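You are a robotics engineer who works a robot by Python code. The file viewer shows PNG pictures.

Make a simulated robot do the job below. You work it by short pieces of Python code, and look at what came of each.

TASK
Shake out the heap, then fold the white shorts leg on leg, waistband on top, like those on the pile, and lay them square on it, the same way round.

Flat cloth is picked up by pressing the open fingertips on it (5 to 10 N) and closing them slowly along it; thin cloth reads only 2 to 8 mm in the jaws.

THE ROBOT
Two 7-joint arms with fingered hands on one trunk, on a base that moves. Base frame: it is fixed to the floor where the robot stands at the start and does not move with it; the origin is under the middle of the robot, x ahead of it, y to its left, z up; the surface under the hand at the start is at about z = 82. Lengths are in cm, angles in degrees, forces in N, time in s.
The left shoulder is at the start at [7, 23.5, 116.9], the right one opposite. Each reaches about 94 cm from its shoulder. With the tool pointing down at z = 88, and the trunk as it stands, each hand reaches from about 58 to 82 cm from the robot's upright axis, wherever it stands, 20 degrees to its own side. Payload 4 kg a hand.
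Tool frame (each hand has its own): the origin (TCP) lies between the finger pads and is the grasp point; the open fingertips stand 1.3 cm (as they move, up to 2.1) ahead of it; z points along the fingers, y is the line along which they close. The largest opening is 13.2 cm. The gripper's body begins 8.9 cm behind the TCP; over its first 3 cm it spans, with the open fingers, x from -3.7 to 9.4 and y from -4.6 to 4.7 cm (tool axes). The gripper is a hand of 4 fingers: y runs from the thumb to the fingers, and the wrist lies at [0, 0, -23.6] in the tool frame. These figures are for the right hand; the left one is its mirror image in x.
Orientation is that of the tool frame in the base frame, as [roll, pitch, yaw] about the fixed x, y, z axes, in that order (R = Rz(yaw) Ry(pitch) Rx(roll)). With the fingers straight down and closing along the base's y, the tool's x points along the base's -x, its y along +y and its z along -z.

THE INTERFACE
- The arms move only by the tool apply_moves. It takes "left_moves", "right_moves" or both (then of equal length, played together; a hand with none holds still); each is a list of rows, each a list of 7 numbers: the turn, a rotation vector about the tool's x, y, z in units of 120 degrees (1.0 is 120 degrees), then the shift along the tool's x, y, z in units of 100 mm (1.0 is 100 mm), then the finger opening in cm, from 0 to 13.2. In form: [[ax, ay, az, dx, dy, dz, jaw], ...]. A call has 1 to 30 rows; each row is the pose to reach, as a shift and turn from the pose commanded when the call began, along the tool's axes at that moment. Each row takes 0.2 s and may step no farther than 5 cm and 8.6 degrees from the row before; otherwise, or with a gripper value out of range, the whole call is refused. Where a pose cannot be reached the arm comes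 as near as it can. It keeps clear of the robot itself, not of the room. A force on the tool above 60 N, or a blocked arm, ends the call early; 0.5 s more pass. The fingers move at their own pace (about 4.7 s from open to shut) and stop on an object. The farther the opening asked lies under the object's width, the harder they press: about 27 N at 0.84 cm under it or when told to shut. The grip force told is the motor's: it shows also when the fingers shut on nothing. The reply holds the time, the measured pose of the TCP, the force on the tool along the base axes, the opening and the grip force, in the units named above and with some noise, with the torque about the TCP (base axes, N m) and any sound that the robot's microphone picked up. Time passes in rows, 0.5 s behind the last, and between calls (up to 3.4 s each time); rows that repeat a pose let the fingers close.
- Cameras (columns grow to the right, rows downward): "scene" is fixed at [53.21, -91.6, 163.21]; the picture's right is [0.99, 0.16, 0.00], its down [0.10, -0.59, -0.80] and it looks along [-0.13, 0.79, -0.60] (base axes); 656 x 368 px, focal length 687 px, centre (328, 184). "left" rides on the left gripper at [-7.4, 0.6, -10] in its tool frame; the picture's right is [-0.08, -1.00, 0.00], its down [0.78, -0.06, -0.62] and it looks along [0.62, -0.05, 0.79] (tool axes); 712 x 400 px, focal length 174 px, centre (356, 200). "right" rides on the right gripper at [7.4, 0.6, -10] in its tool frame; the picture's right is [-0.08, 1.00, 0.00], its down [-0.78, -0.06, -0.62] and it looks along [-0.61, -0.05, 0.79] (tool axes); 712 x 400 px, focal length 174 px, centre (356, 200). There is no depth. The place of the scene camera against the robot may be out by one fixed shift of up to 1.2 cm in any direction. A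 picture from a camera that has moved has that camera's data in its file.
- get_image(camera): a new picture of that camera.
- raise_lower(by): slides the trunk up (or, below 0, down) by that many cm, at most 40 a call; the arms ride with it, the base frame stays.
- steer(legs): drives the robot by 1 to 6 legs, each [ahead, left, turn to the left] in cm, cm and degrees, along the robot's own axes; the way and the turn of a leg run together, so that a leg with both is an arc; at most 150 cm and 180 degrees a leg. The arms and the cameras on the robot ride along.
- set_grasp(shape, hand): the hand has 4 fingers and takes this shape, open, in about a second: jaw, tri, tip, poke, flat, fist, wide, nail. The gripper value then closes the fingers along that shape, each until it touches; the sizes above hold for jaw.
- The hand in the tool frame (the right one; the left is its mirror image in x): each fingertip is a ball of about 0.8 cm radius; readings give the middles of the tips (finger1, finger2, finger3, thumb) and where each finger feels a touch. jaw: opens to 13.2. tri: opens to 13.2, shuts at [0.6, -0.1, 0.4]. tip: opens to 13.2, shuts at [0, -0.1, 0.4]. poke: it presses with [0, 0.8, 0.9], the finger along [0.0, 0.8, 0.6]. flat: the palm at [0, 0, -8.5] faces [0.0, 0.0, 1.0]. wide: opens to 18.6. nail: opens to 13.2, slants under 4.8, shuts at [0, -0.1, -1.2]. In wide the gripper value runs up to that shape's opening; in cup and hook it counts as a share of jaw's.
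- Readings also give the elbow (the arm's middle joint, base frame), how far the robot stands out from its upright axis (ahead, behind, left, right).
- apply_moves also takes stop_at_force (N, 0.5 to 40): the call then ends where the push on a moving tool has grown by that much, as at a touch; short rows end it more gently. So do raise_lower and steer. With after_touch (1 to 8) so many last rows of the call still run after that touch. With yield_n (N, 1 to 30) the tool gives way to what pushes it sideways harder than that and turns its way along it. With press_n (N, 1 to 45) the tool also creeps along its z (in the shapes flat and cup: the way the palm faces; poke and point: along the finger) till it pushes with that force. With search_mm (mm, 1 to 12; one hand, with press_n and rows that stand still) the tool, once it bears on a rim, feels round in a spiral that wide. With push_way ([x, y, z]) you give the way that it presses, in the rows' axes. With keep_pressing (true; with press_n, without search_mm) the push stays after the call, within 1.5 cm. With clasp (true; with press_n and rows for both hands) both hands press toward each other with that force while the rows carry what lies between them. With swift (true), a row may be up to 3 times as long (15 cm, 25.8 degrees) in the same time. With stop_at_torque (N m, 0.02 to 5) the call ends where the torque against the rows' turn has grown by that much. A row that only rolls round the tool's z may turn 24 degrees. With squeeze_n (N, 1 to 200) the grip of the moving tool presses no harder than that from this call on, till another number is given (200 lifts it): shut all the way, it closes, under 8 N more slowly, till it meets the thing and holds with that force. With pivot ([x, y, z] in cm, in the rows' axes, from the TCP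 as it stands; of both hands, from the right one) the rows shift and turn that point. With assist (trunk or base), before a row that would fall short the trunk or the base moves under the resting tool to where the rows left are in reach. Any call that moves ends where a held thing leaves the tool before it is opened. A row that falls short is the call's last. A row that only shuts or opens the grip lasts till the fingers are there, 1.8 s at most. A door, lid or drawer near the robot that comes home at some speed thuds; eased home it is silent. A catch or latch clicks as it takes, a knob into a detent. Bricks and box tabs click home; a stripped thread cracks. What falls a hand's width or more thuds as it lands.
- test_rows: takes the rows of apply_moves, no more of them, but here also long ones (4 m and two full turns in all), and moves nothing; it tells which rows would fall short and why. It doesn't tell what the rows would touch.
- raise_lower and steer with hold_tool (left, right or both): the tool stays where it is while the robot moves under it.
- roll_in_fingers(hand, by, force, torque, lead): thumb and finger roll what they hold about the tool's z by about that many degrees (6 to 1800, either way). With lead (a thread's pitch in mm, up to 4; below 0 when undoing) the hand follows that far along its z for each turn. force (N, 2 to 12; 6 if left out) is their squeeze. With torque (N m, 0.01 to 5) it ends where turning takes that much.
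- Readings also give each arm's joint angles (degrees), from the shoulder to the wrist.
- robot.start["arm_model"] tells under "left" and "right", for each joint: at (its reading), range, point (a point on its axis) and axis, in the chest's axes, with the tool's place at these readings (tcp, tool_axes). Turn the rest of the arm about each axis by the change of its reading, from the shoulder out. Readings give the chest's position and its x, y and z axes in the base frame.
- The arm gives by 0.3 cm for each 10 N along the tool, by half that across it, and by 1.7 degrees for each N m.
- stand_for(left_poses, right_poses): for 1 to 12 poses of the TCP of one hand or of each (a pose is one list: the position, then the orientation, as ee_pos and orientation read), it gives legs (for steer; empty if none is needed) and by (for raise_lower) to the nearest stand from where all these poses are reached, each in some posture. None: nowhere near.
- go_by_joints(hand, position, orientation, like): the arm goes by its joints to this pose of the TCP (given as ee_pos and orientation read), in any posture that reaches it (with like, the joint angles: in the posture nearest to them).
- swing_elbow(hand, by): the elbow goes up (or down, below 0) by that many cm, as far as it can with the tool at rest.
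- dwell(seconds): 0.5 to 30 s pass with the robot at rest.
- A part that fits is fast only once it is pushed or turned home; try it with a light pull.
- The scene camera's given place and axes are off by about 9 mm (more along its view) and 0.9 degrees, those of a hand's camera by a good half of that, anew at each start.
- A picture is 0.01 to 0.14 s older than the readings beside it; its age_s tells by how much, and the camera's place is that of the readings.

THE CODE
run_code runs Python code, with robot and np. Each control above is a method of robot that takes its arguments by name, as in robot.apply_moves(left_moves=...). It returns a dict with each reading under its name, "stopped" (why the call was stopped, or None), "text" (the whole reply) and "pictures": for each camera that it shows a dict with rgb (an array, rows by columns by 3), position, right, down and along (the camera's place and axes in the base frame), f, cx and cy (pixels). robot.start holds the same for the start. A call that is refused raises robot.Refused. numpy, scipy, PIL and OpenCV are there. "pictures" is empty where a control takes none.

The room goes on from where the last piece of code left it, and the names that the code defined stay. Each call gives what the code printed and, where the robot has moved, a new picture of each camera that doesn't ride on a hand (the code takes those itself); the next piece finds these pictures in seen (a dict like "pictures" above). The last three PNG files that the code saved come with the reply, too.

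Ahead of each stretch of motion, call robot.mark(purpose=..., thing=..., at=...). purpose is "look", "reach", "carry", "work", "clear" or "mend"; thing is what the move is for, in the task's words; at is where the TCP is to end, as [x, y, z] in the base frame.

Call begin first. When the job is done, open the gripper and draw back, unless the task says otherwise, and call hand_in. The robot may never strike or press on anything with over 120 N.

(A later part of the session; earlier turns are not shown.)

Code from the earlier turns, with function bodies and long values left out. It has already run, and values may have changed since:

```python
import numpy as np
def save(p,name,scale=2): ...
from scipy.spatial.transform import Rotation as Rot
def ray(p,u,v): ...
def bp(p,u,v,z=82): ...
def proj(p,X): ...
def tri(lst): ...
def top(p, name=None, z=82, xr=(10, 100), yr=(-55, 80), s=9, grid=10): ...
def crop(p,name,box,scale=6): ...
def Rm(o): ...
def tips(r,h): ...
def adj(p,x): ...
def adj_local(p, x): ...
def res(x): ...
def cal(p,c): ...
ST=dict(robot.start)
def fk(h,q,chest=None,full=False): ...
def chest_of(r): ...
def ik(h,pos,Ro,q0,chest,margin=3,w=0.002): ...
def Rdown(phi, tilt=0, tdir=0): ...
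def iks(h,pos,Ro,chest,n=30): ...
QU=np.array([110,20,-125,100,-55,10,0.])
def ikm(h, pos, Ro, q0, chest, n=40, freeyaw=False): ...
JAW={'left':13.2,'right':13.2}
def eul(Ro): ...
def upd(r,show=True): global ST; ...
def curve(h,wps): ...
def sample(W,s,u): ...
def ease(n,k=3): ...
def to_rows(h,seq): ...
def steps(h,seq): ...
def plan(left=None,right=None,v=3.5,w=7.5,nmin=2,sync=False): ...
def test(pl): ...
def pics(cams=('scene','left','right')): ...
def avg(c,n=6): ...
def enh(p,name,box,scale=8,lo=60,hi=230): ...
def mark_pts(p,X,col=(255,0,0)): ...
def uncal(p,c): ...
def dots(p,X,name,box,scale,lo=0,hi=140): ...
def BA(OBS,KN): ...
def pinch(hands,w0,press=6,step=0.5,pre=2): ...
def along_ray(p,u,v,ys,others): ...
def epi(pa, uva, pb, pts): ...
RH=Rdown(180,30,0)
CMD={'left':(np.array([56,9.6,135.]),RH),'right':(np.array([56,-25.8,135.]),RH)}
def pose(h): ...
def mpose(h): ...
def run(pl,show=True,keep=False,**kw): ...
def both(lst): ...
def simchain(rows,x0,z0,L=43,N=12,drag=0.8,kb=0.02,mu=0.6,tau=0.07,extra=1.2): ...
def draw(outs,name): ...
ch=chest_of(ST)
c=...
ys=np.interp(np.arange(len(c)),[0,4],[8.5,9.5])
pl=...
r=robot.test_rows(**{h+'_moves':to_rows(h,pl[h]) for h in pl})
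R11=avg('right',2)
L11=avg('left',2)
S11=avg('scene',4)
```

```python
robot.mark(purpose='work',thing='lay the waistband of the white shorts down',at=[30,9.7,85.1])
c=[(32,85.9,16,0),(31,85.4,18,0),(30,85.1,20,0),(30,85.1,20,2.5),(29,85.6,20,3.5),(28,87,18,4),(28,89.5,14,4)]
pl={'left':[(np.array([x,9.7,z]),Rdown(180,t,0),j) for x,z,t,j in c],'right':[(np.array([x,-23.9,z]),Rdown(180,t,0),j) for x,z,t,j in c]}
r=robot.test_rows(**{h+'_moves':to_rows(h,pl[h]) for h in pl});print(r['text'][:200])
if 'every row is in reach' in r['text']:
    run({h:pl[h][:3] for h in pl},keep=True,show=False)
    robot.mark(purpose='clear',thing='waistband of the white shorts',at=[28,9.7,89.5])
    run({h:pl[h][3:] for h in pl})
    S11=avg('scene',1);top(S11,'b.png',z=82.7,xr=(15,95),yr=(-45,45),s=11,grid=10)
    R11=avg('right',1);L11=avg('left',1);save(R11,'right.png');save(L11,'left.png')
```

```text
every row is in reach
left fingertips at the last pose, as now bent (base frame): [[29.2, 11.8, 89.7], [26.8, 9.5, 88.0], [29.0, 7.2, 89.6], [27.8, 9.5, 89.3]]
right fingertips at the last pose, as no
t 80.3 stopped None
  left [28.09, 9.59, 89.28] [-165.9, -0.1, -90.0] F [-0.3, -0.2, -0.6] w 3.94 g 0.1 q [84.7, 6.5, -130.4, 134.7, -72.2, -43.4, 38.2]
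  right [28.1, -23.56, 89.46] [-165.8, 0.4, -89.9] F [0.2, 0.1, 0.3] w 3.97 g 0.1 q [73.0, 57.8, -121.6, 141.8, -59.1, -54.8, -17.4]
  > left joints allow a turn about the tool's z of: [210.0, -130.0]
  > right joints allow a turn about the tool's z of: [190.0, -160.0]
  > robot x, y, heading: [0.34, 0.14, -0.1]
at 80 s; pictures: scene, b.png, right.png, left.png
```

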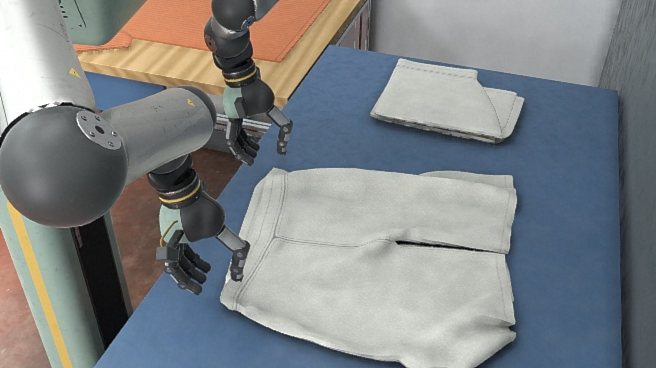

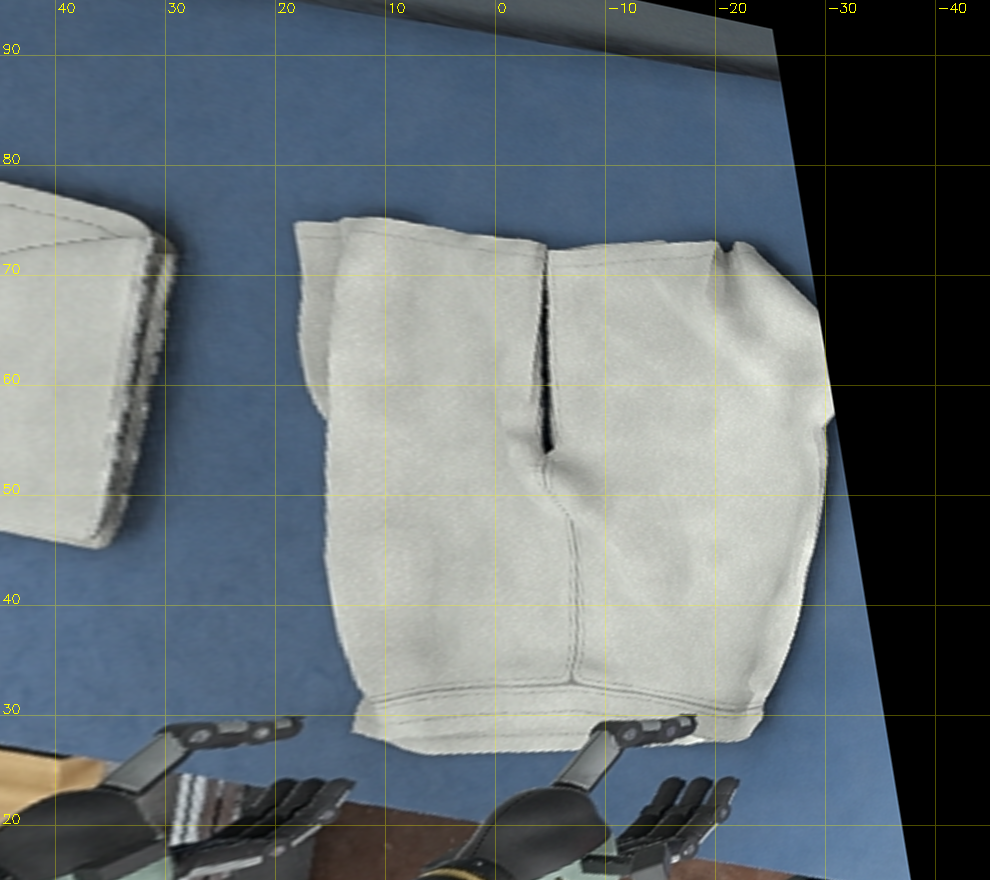

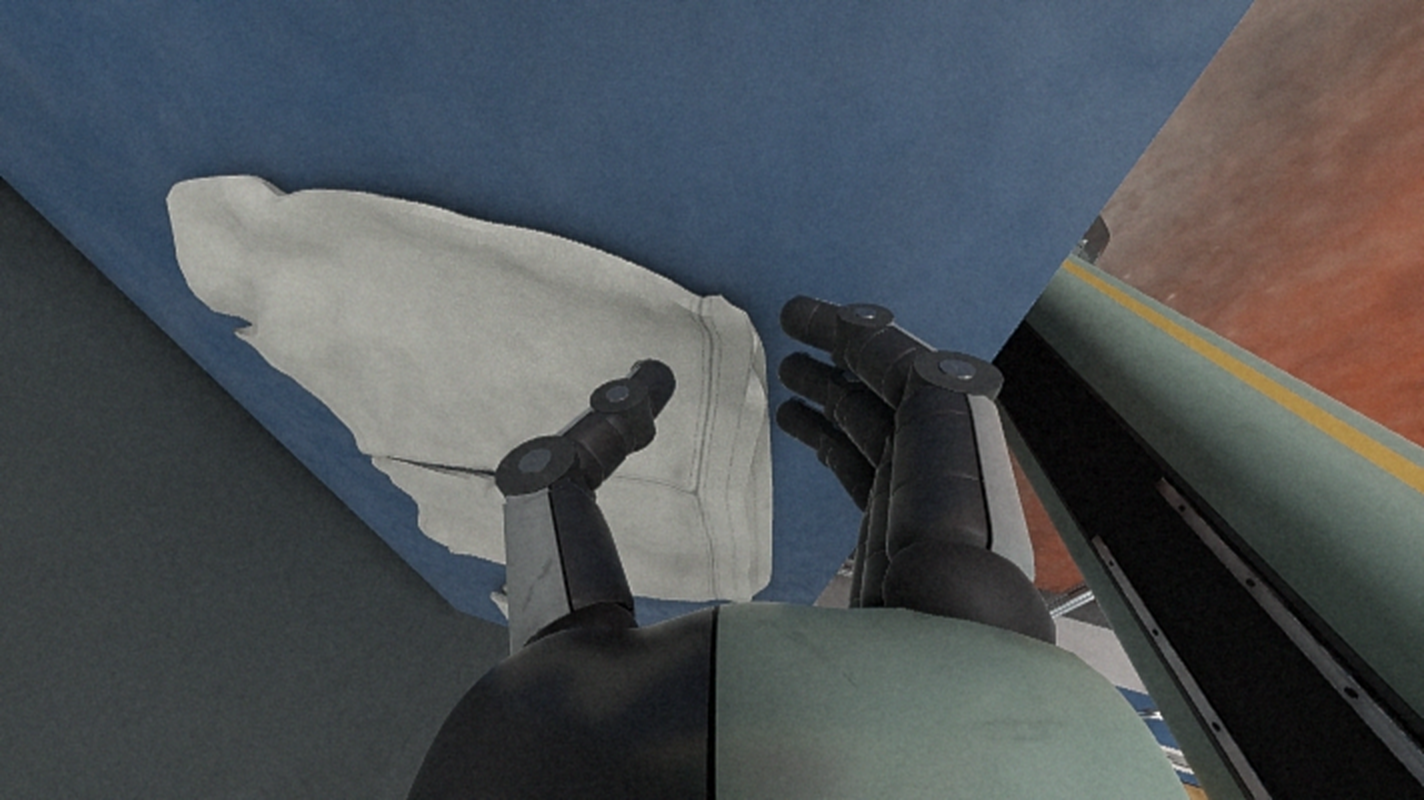

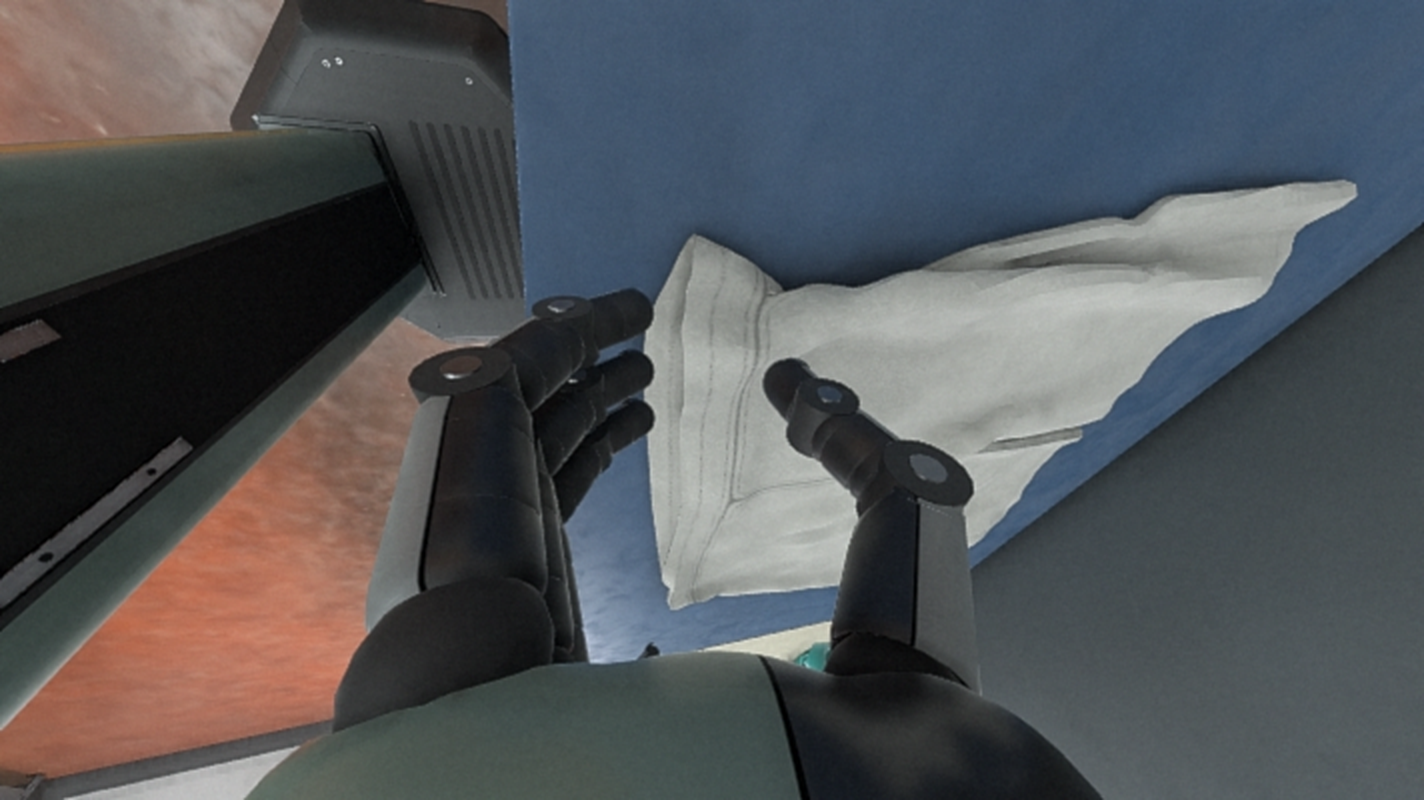

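```python
def chest_at(up,x=0.34,y=0.14,hd=0):
    Rz=Rot.from_euler('z',hd,degrees=True).as_matrix();return np.array([x,y,116.9+up]),Rz
def best(h,pos,Ro,ch,q0=None):
    o=[ikm(h,np.array(pos,float),Ro,q,ch) for q in ([q0] if q0 is not None else [])+[QU]]
    o.sort(key=lambda a:(a[1]>0.3,-a[2] if a[1]<=0.3 else a[1]));return o[0]
for up in [0,5,10]:
    for nm,h,pos,Ro,hd,bx in [('Lpinch','left',[72.5,16.5,83.3],Rdown(90),0,0),('Lspread','left',[70,23,85],Rdown(90),0,0),('Rhem','right',[65,-30,83.3],Rdown(90),0,0),('Rhem2','right',[69,-33,85],Rdown(90),0,0),
        ('Rwaist','right',[32,10,83.3],Rdown(90),0,0),('Rwaist8','right',[32,10,83.3],Rdown(90),8,0),
        ('Lend','left',[69,-33,86],Rdown(90),-40,0),('Lend4','left',[69,-33,86],Rdown(90),-40,4),('Lendtilt','left',[69,-33,86],Rdown(90,15,0),-40,0),('Rend','right',[32,-22,86],Rdown(90),-40,0),('Rend4','right',[32,-22,86],Rdown(90),-40,4)]:
        ch=chest_at(up,0.34+bx,0.14-bx*0.5,hd);q,e,m=best(h,pos,Ro,ch)
        print(up,nm,q.round(0),round(e,1),round(m),fk(h,q,ch,True)[2][3].round(0))
```

```text
0 Lpinch [  94.   -5. -145.   25.  -64.   51. -140.] 0.2 2 [ 42.  19. 117.]
0 Lspread [ 101.   11. -132.   45.  -68.   36. -143.] 0.0 15 [ 41.  28. 122.]
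0 Rhem [ 105.   28. -128.   66.  -66.   24.   39.] 0.0 18 [ 38. -38. 123.]
0 Rhem2 [ 101.   21. -132.   45.  -69.   33.   27.] 0.0 15 [ 40. -34. 122.]
0 Rwaist [ 107.   -9. -107.  112.  -65.    8.  120.] 0.0 14 [ 40. -15. 126.]
0 Rwaist8 [ 108.   -2. -110.  118.  -64.    7.  126.] 0.0 20 [ 43. -14. 127.]
0 Lend [  97.   -2. -145.   25.  -65.   52. -103.] 1.2 2 [ 45. -11. 119.]
0 Lend4 [ 102.    6. -132.   45.  -68.   37.  -98.] 0.0 15 [ 52.  -9. 122.]
0 Lendtilt [ 101.    4. -130.   45.  -67.   20.  -96.] 0.0 17 [ 47.  -8. 122.]
0 Rend [ 111.    4. -111.  113.  -64.   12.   68.] 0.0 20 [ 16. -43. 129.]
0 Rend4 [ 112.    4. -109.  122.  -64.   10.   76.] 0.0 20 [ 20. -45. 129.]
5 Lpinch [  89.   -5. -145.   23.  -60.   48. -138.] 0.5 2 [ 41.  19. 119.]
5 Lspread [  95.   10. -130.   41.  -66.   32. -144.] 0.0 17 [ 42.  28. 123.]
5 Rhem [  98.   28. -126.   63.  -64.   21.   37.] 0.0 20 [ 39. -37. 125.]
5 Rhem2 [  95.   21. -129.   42.  -67.   31.   26.] 0.0 17 [ 40. -33. 123.]
5 Rwaist [  99.  -10. -111.  109.  -66.    1.  117.] 0.0 13 [ 40. -14. 126.]
5 Rwaist8 [ 100.   -3. -113.  115.  -64.   -0.  124.] 0.0 20 [ 43. -13. 127.]
5 Lend [  92.   -3. -145.   23.  -61.   49. -101.] 1.3 2 [ 45. -11. 120.]
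5 Lend4 [  96.    5. -130.   41.  -66.   34.  -99.] 0.0 17 [ 52. -10. 124.]
5 Lendtilt [  95.    3. -129.   41.  -65.   17.  -97.] 0.0 18 [ 47.  -9. 123.]
5 Rend [ 104.    3. -113.  111.  -64.    6.   66.] 0.0 20 [ 17. -43. 129.]
5 Rend4 [ 104.    3. -113.  119.  -64.    3.   74.] 0.0 20 [ 21. -45. 130.]
10 Lpinch [  84.   -5. -145.   20.  -55.   46. -136.] 1.0 2 [ 41.  19. 121.]
10 Lspread [  88.    8. -129.   33.  -64.   31. -147.] 0.0 18 [ 42.  26. 124.]
10 Rhem [  91.   26. -124.   58.  -61.   18.   36.] 0.0 23 [ 39. -36. 126.]
10 Rhem2 [  89.   18. -128.   35.  -65.   30.   24.] 0.0 19 [ 41. -32. 124.]
10 Rwaist [  91.  -10. -114.  104.  -67.   -5.  113.] 0.0 13 [ 41. -14. 126.]
10 Rwaist8 [  92.   -4. -116.  110.  -64.   -6.  120.] 0.0 19 [ 44. -12. 127.]
10 Lend [  86.   -3. -145.   21.  -56.   47.  -99.] 1.7 2 [ 45. -11. 122.]
10 Lend4 [  89.    3. -130.   33.  -65.   32. -102.] 0.0 17 [ 51. -11. 125.]
10 Lendtilt [  89.    1. -128.   34.  -63.   15.  -99.] 0.0 19 [ 46. -10. 124.]
10 Rend [  97.    2. -116.  107.  -63.   -0.   64.] 0.0 21 [ 18. -43. 130.]
10 Rend4 [  98.    2. -116.  115.  -63.   -4.   71.] 0.0 21 [ 22. -45. 130.]
at 80 s; pictures: none, as the robot has not moved
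```

```python
robot.mark(purpose='reach',thing='hem corners of the white shorts',at=[71,16,83.5])
pl=plan(left=[([36,11,97],Rdown(165,8,0),4.5),([69,17,108],Rdown(90),4.5)],right=[([36,-25,97],Rdown(165,8,0),4.5),([64,-30,108],Rdown(90),4.5)],v=4)
r=robot.test_rows(**{h+'_moves':to_rows(h,pl[h]) for h in pl});print(len(pl['left']),r['text'][:100])
if 'every row is in reach' in r['text']:
    run(pl)
    R12=avg('right',3);L12=avg('left',3);S12=avg('scene',3)
    top(R12,'a.png',z=82.7,xr=(45,85),yr=(-45,5),s=22,grid=5);top(L12,'b.png',z=82.7,xr=(22,85),yr=(-20,35),s=17,grid=5);top(S12,'c.png',z=82.7,xr=(20,85),yr=(-38,30),s=15,grid=5)
```

```text
16 every row is in reach
left fingertips at the last pose, as now bent (base frame): [[71.2, 19.9, 107.
t 84.7 stopped None
  left [68.95, 17.11, 108.05] [-179.8, -0.1, -179.7] F [0.1, -0.2, 0.3] w 4.34 g 0.0 q [107.4, 9.0, -131.7, 54.4, -66.6, 36.2, -133.0]
  right [63.9, -30.02, 107.99] [-179.9, -0.2, 179.9] F [0.2, -0.1, 0.0] w 4.38 g 0.0 q [108.5, 32.0, -121.8, 71.4, -74.2, 21.5, 38.1]
  > left joints allow a turn about the tool's z of: [50.0, -320.0]
  > right joints allow a turn about the tool's z of: [140.0, -220.0]
  > robot x, y, heading: [0.34, 0.14, -0.1]
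at 85 s; pictures: scene, a.png, b.png, c.png
```

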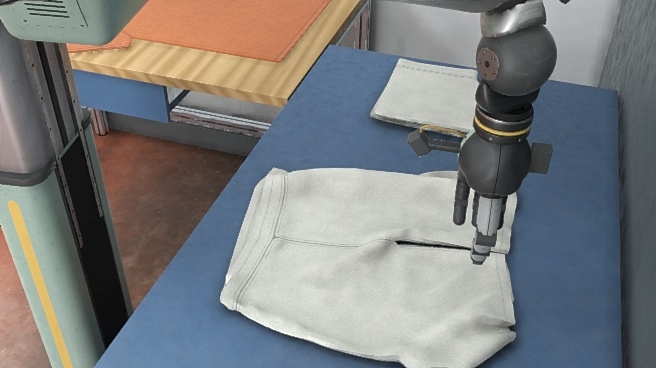

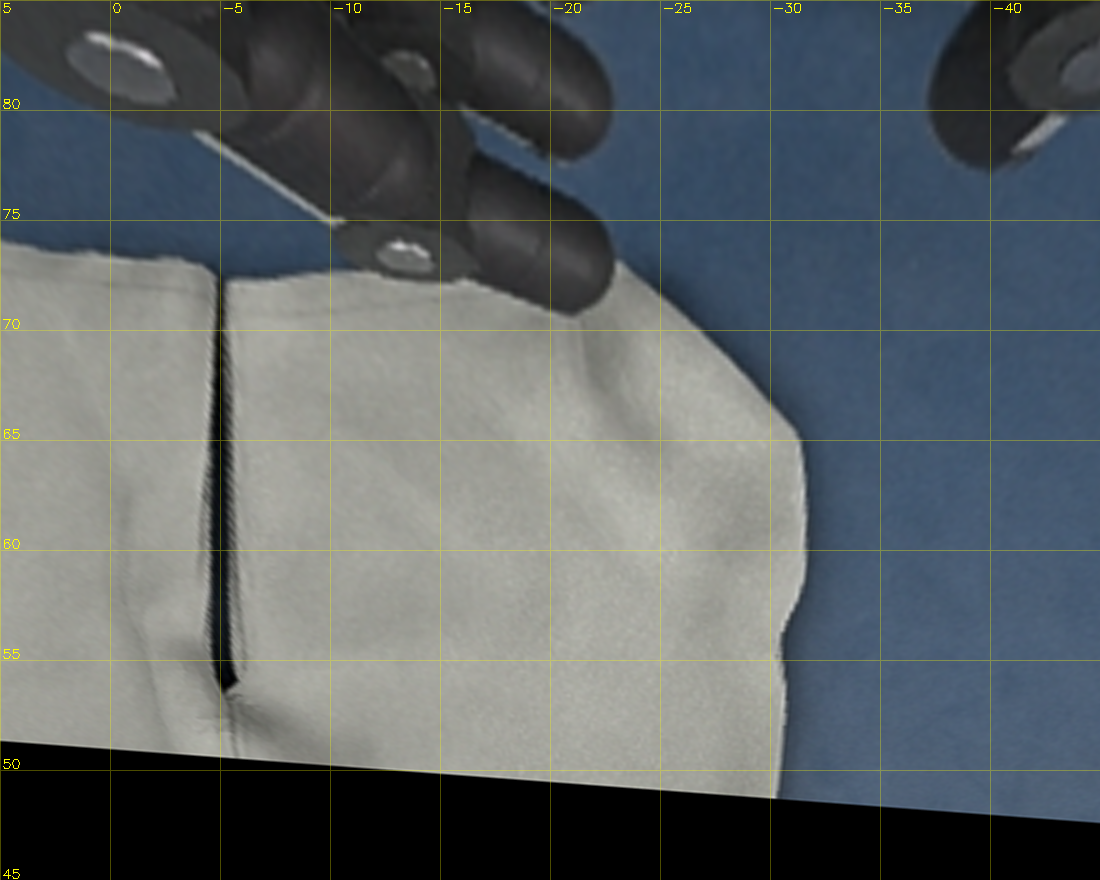

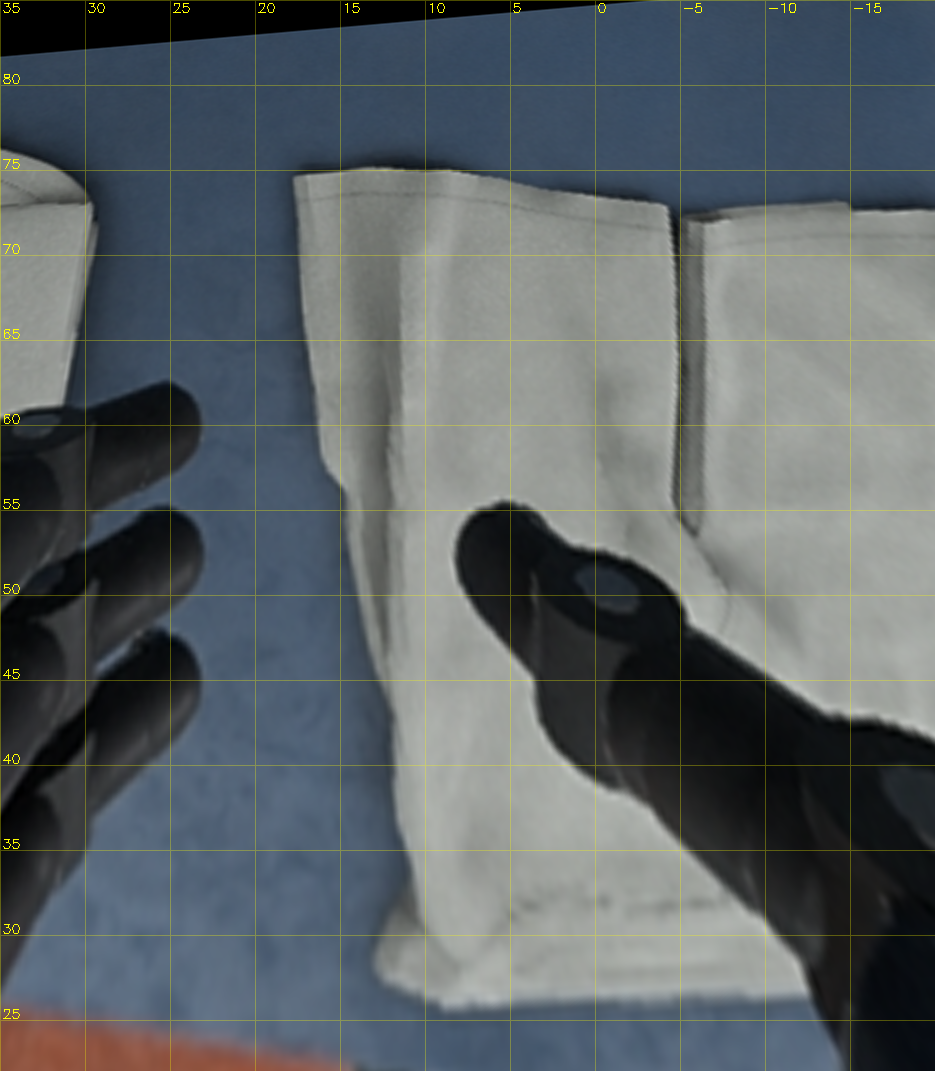

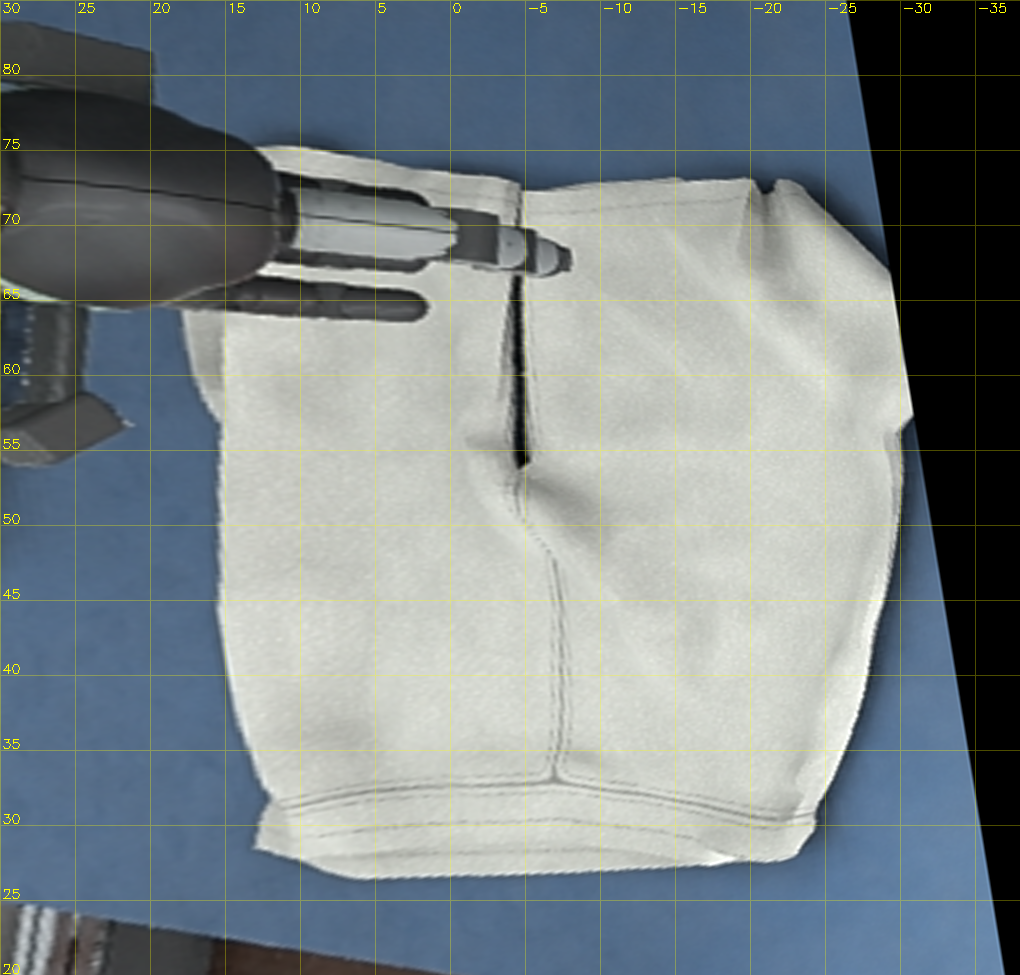

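```python
upd(robot.raise_lower(by=-16),False)
pl=plan(left=[([71,16.2,86.5],Rdown(90),3.7),([71.2,16.1,83.8],Rdown(90),3.7)],right=[([63,-29.9,86.5],Rdown(90),3.7),([63,-29.9,84.0],Rdown(90),3.7)],v=2.2,sync=True)
r=robot.test_rows(**{h+'_moves':to_rows(h,pl[h]) for h in pl});print(len(pl['left']),r['text'][:300])
if 'every row is in reach' in r['text']:
    run(pl)
    R13=avg('right',1);L13=avg('left',1)
    enh(R13,'a.png',(230,60,490,270),4,10,220);enh(L13,'b.png',(230,60,490,270),4,10,220)
```

```text
7 every row is in reach
left fingertips at the last pose, as now bent (base frame): [[73.6, 19.1, 83.2], [71.3, 19.1, 83.1], [69.0, 19.1, 83.2], [71.3, 12.9, 83.3]]
right fingertips at the last pose, as now bent (base frame): [[60.7, -26.9, 83.4], [63.0, -26.9, 83.4], [65.3, -26.9, 83.4], [63.0, -33.1
t 89.0 stopped None
  left [71.32, 16.06, 83.76] [179.7, 0.2, 179.7] F [0.5, 0.2, 0.6] w 3.63 g 0.1 q [94.8, 0.3, -136.8, 35.2, -62.7, 39.4, -137.3]
  right [62.98, -29.87, 83.96] [-180.0, -0.2, 179.9] F [0.2, -0.1, 0.1] w 3.74 g 0.0 q [100.4, 32.9, -121.7, 71.9, -67.6, 16.1, 39.9]
  > left joints allow a turn about the tool's z of: [40.0, -320.0]
  > right joints allow a turn about the tool's z of: [140.0, -220.0]
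  > robot x, y, heading: [0.34, 0.14, -0.1]
at 89 s; pictures: scene, a.png, b.png
```

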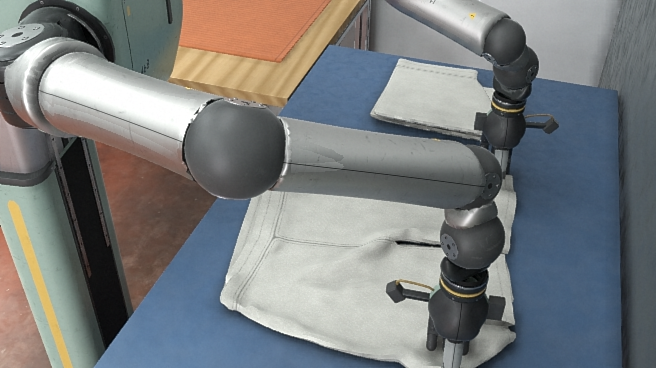

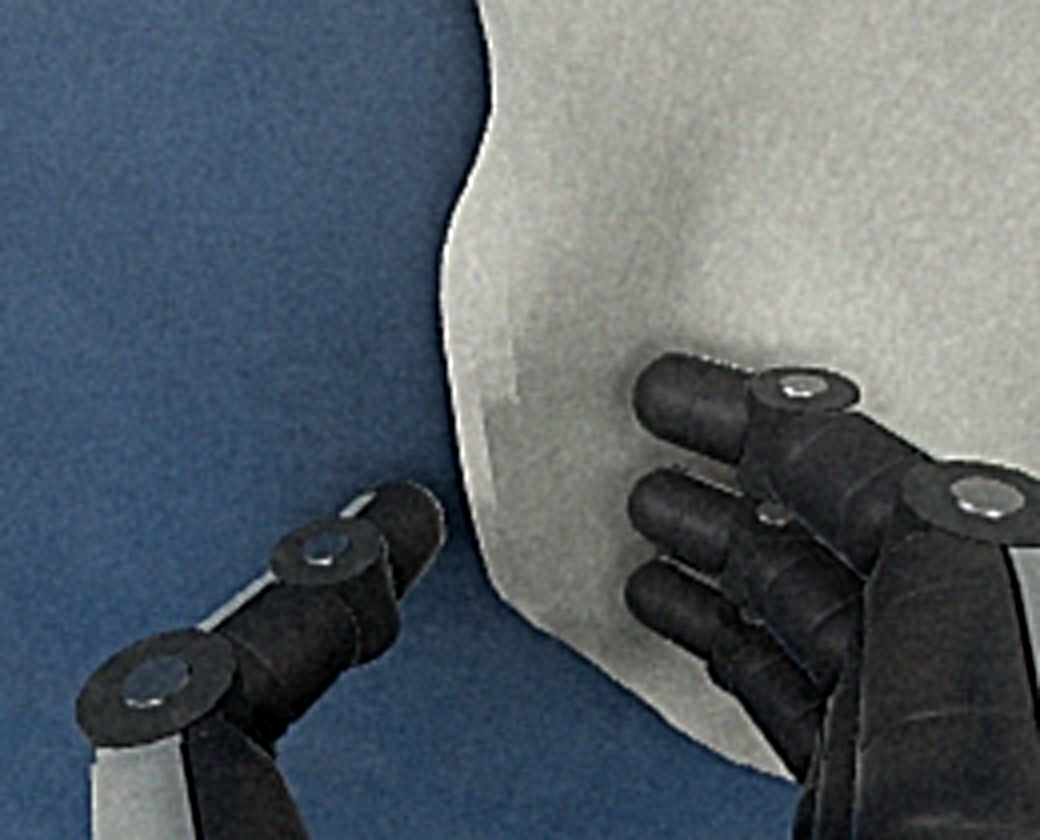

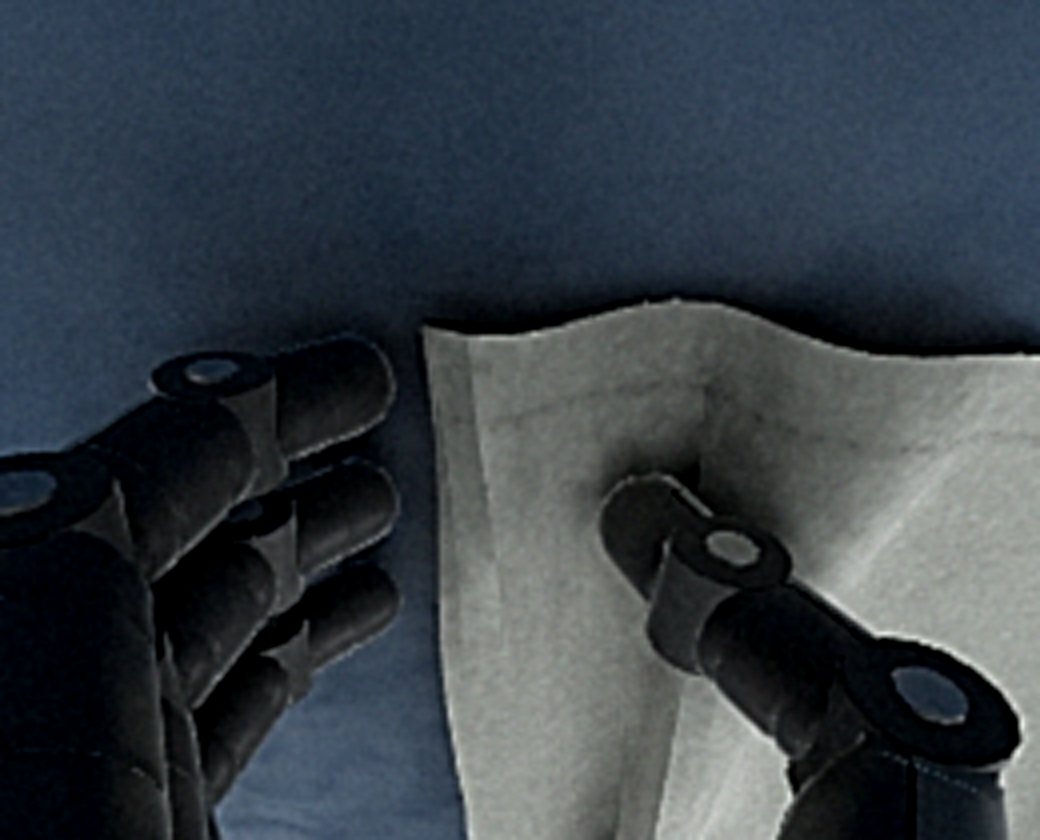

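```python
def pinch(hands,w0,press=6,step=0.5,pre=3,**kw):
    js=[w0]*pre+[float(j) for j in np.arange(w0-step,0.3,-step)]+[0,0]
    r=robot.apply_moves(**{h+'_moves':[[0,0,0,0,0,0,j] for j in js] for h in hands},press_n=press,**kw)
    for h in hands: JAW[h]=0;CMD[h]=None
    upd(r)
    for h in hands: print(h,ST[h+'_fingertips'])
    return r
pinch(['left','right'],3.7,squeeze_n=16)
R13=avg('right',1);L13=avg('left',1)
enh(R13,'a.png',(260,90,460,260),5,10,220);enh(L13,'b.png',(260,90,460,260),5,0,180)
```

```text
t 93.1 stopped None
  left [71.3, 16.1, 83.44] [179.6, 0.2, 179.7] F [-0.9, -0.3, 5.6] w 0.82 g 15.9 q [94.2, -0.2, -137.5, 34.3, -62.2, 39.9, -137.1]
  right [63.06, -29.8, 83.31] [179.8, 0.1, 180.0] F [0.4, 1.3, 6.0] w 0.86 g 15.8 q [99.5, 32.7, -121.6, 71.3, -66.9, 15.8, 39.7]
  > left_touch: [-, [0.25, 1.0, 1.34], -, -]
  > left joints allow a turn about the tool's z of: [40.0, -320.0]
  > right joints allow a turn about the tool's z of: [140.0, -220.0]
  > robot x, y, heading: [0.34, 0.14, -0.1]
left [[-2.27, 0.59, 0.3], [0.0, 1.19, 0.4], [2.3, 0.62, 0.17], [0.04, -0.63, 0.01]]
right [[2.36, 0.72, 0.31], [0.03, 1.27, 0.44], [-2.32, 0.82, 0.33], [0.03, -0.61, 0.06]]
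at 93 s; pictures: scene, a.png, b.png
```

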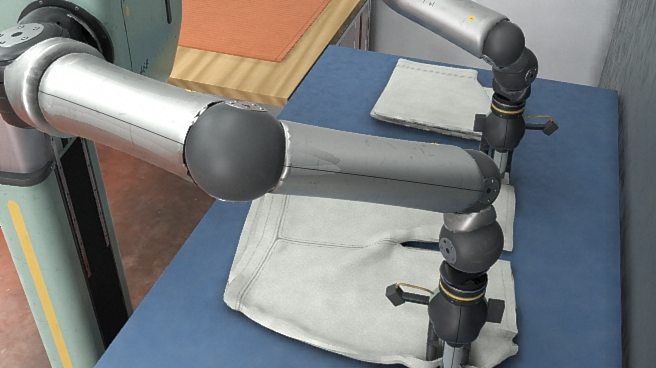

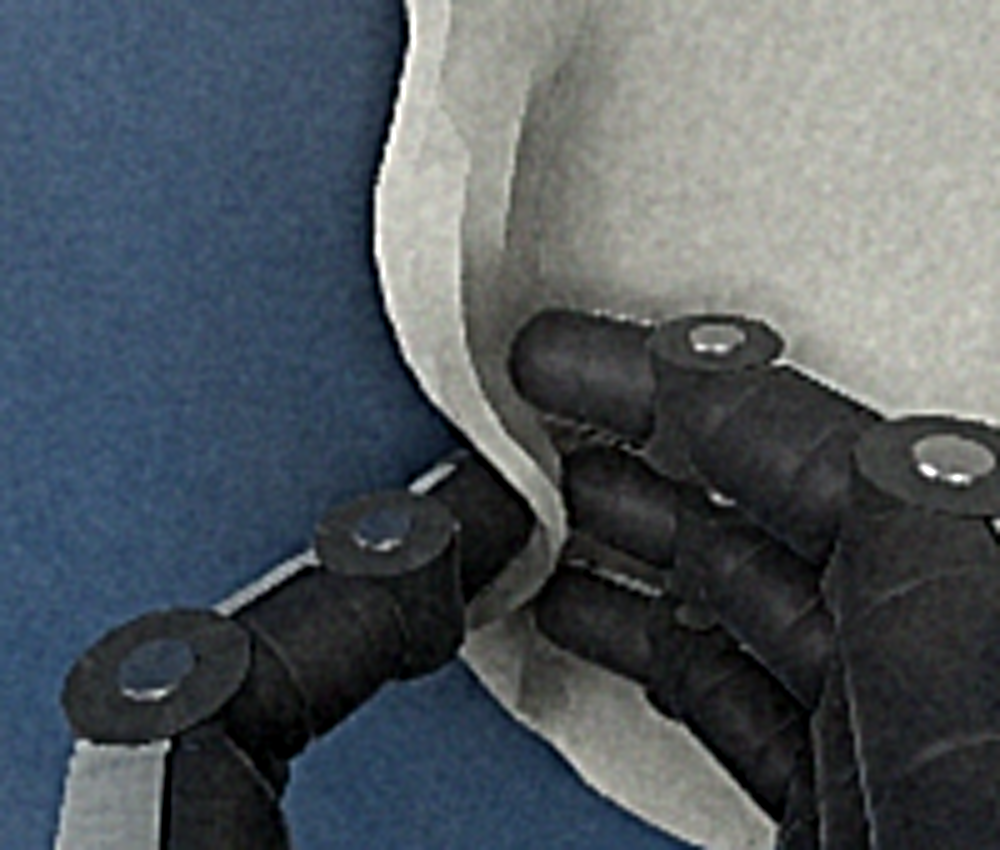

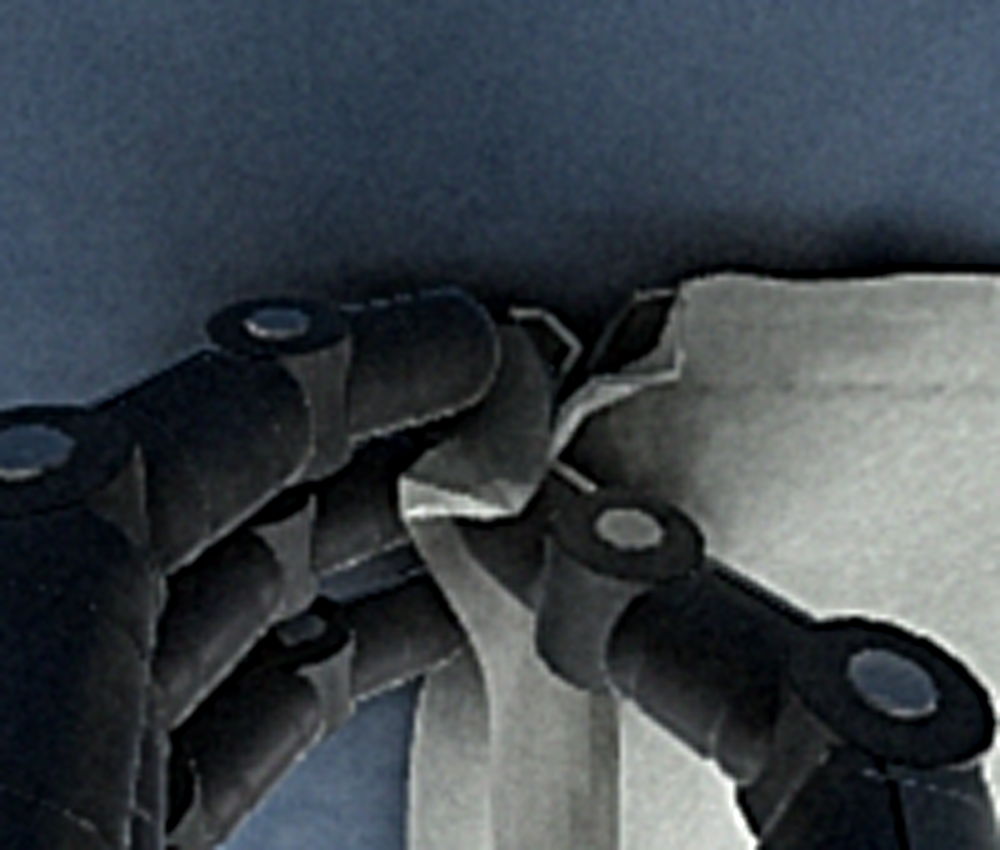

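```python
robot.mark(purpose='work',thing='spread the legs of the white shorts',at=[62.5,-31,96])
pl=plan(left=[([70.8,17,86],Rdown(90),0),([70,20.8,87],Rdown(90),0)],right=[([62.8,-30.5,88],Rdown(90),0),([62,-31,96],Rdown(90),0)],v=2.2,sync=True)
run(pl);print(ST['right_fingertips'],ST['left_fingertips'])
R13=avg('right',1);L13=avg('left',1);save(R13,'right.png');save(L13,'left.png')
```

```text
t 95.4 stopped None
  left [69.93, 20.9, 86.71] [-179.9, 0.1, -179.8] F [0.1, -0.7, 0.0] w 0.35 g 16.2 q [100.9, 10.7, -132.1, 48.7, -64.5, 33.7, -138.0]
  right [61.96, -31.04, 95.75] [-179.6, -0.1, 179.9] F [0.1, 0.5, -0.4] w 0.62 g 16.0 q [114.8, 35.0, -123.7, 77.6, -76.1, 23.1, 39.5]
  > left joints allow a turn about the tool's z of: [40.0, -330.0]
  > right joints allow a turn about the tool's z of: [130.0, -220.0]
  > robot x, y, heading: [0.34, 0.14, -0.1]
[[2.28, 0.54, 0.24], [-0.07, 1.41, 0.52], [-2.32, 0.7, 0.25], [0.05, -0.45, -0.01]] [[-2.34, 0.22, 0.22], [0.03, 1.28, 0.63], [2.27, 0.41, 0.17], [-0.05, -0.51, 0.06]]
at 96 s; pictures: scene, right.png, left.png
```

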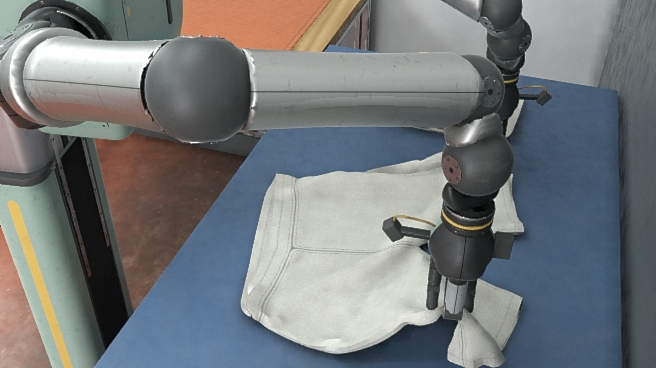

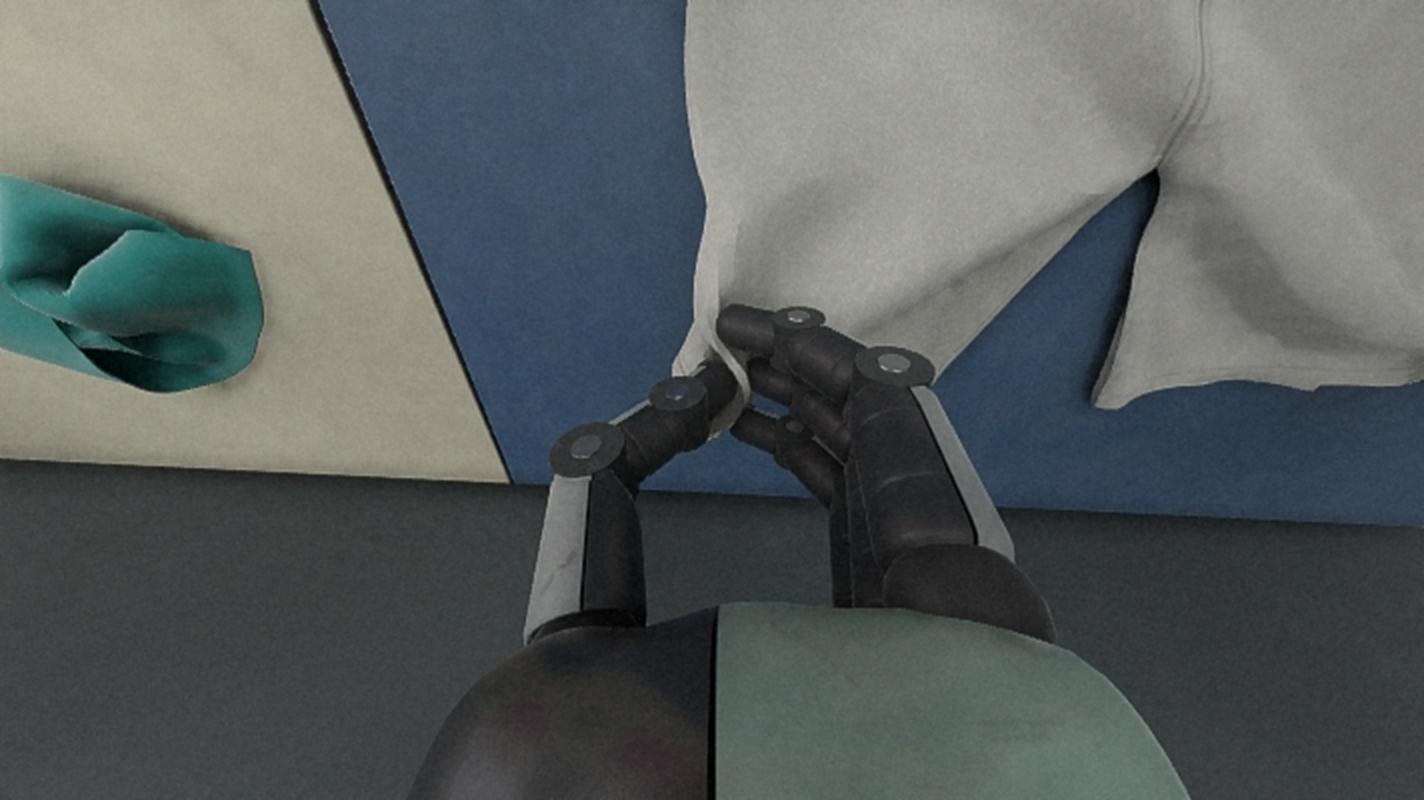

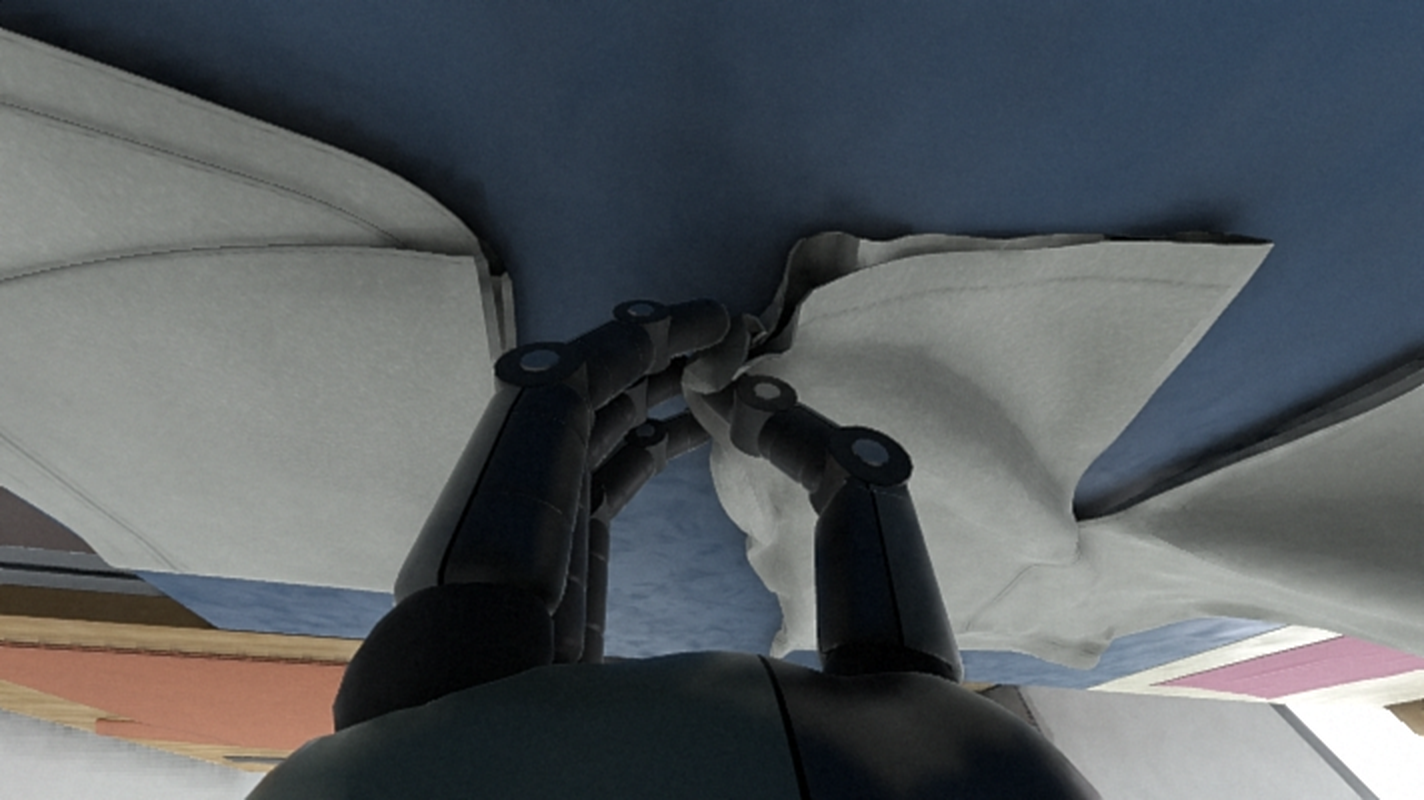

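```python
S13=avg('scene',3);R13=avg('right',2);L13=avg('left',2)
enh(S13,'a.png',(385,255,535,368),8,30,255);top(S13,'b.png',z=82.7,xr=(20,85),yr=(-38,30),s=14,grid=5);enh(R13,'c.png',(300,120,440,250),8,10,220)
```

```text
at 96 s; pictures: a.png, b.png, c.png
```

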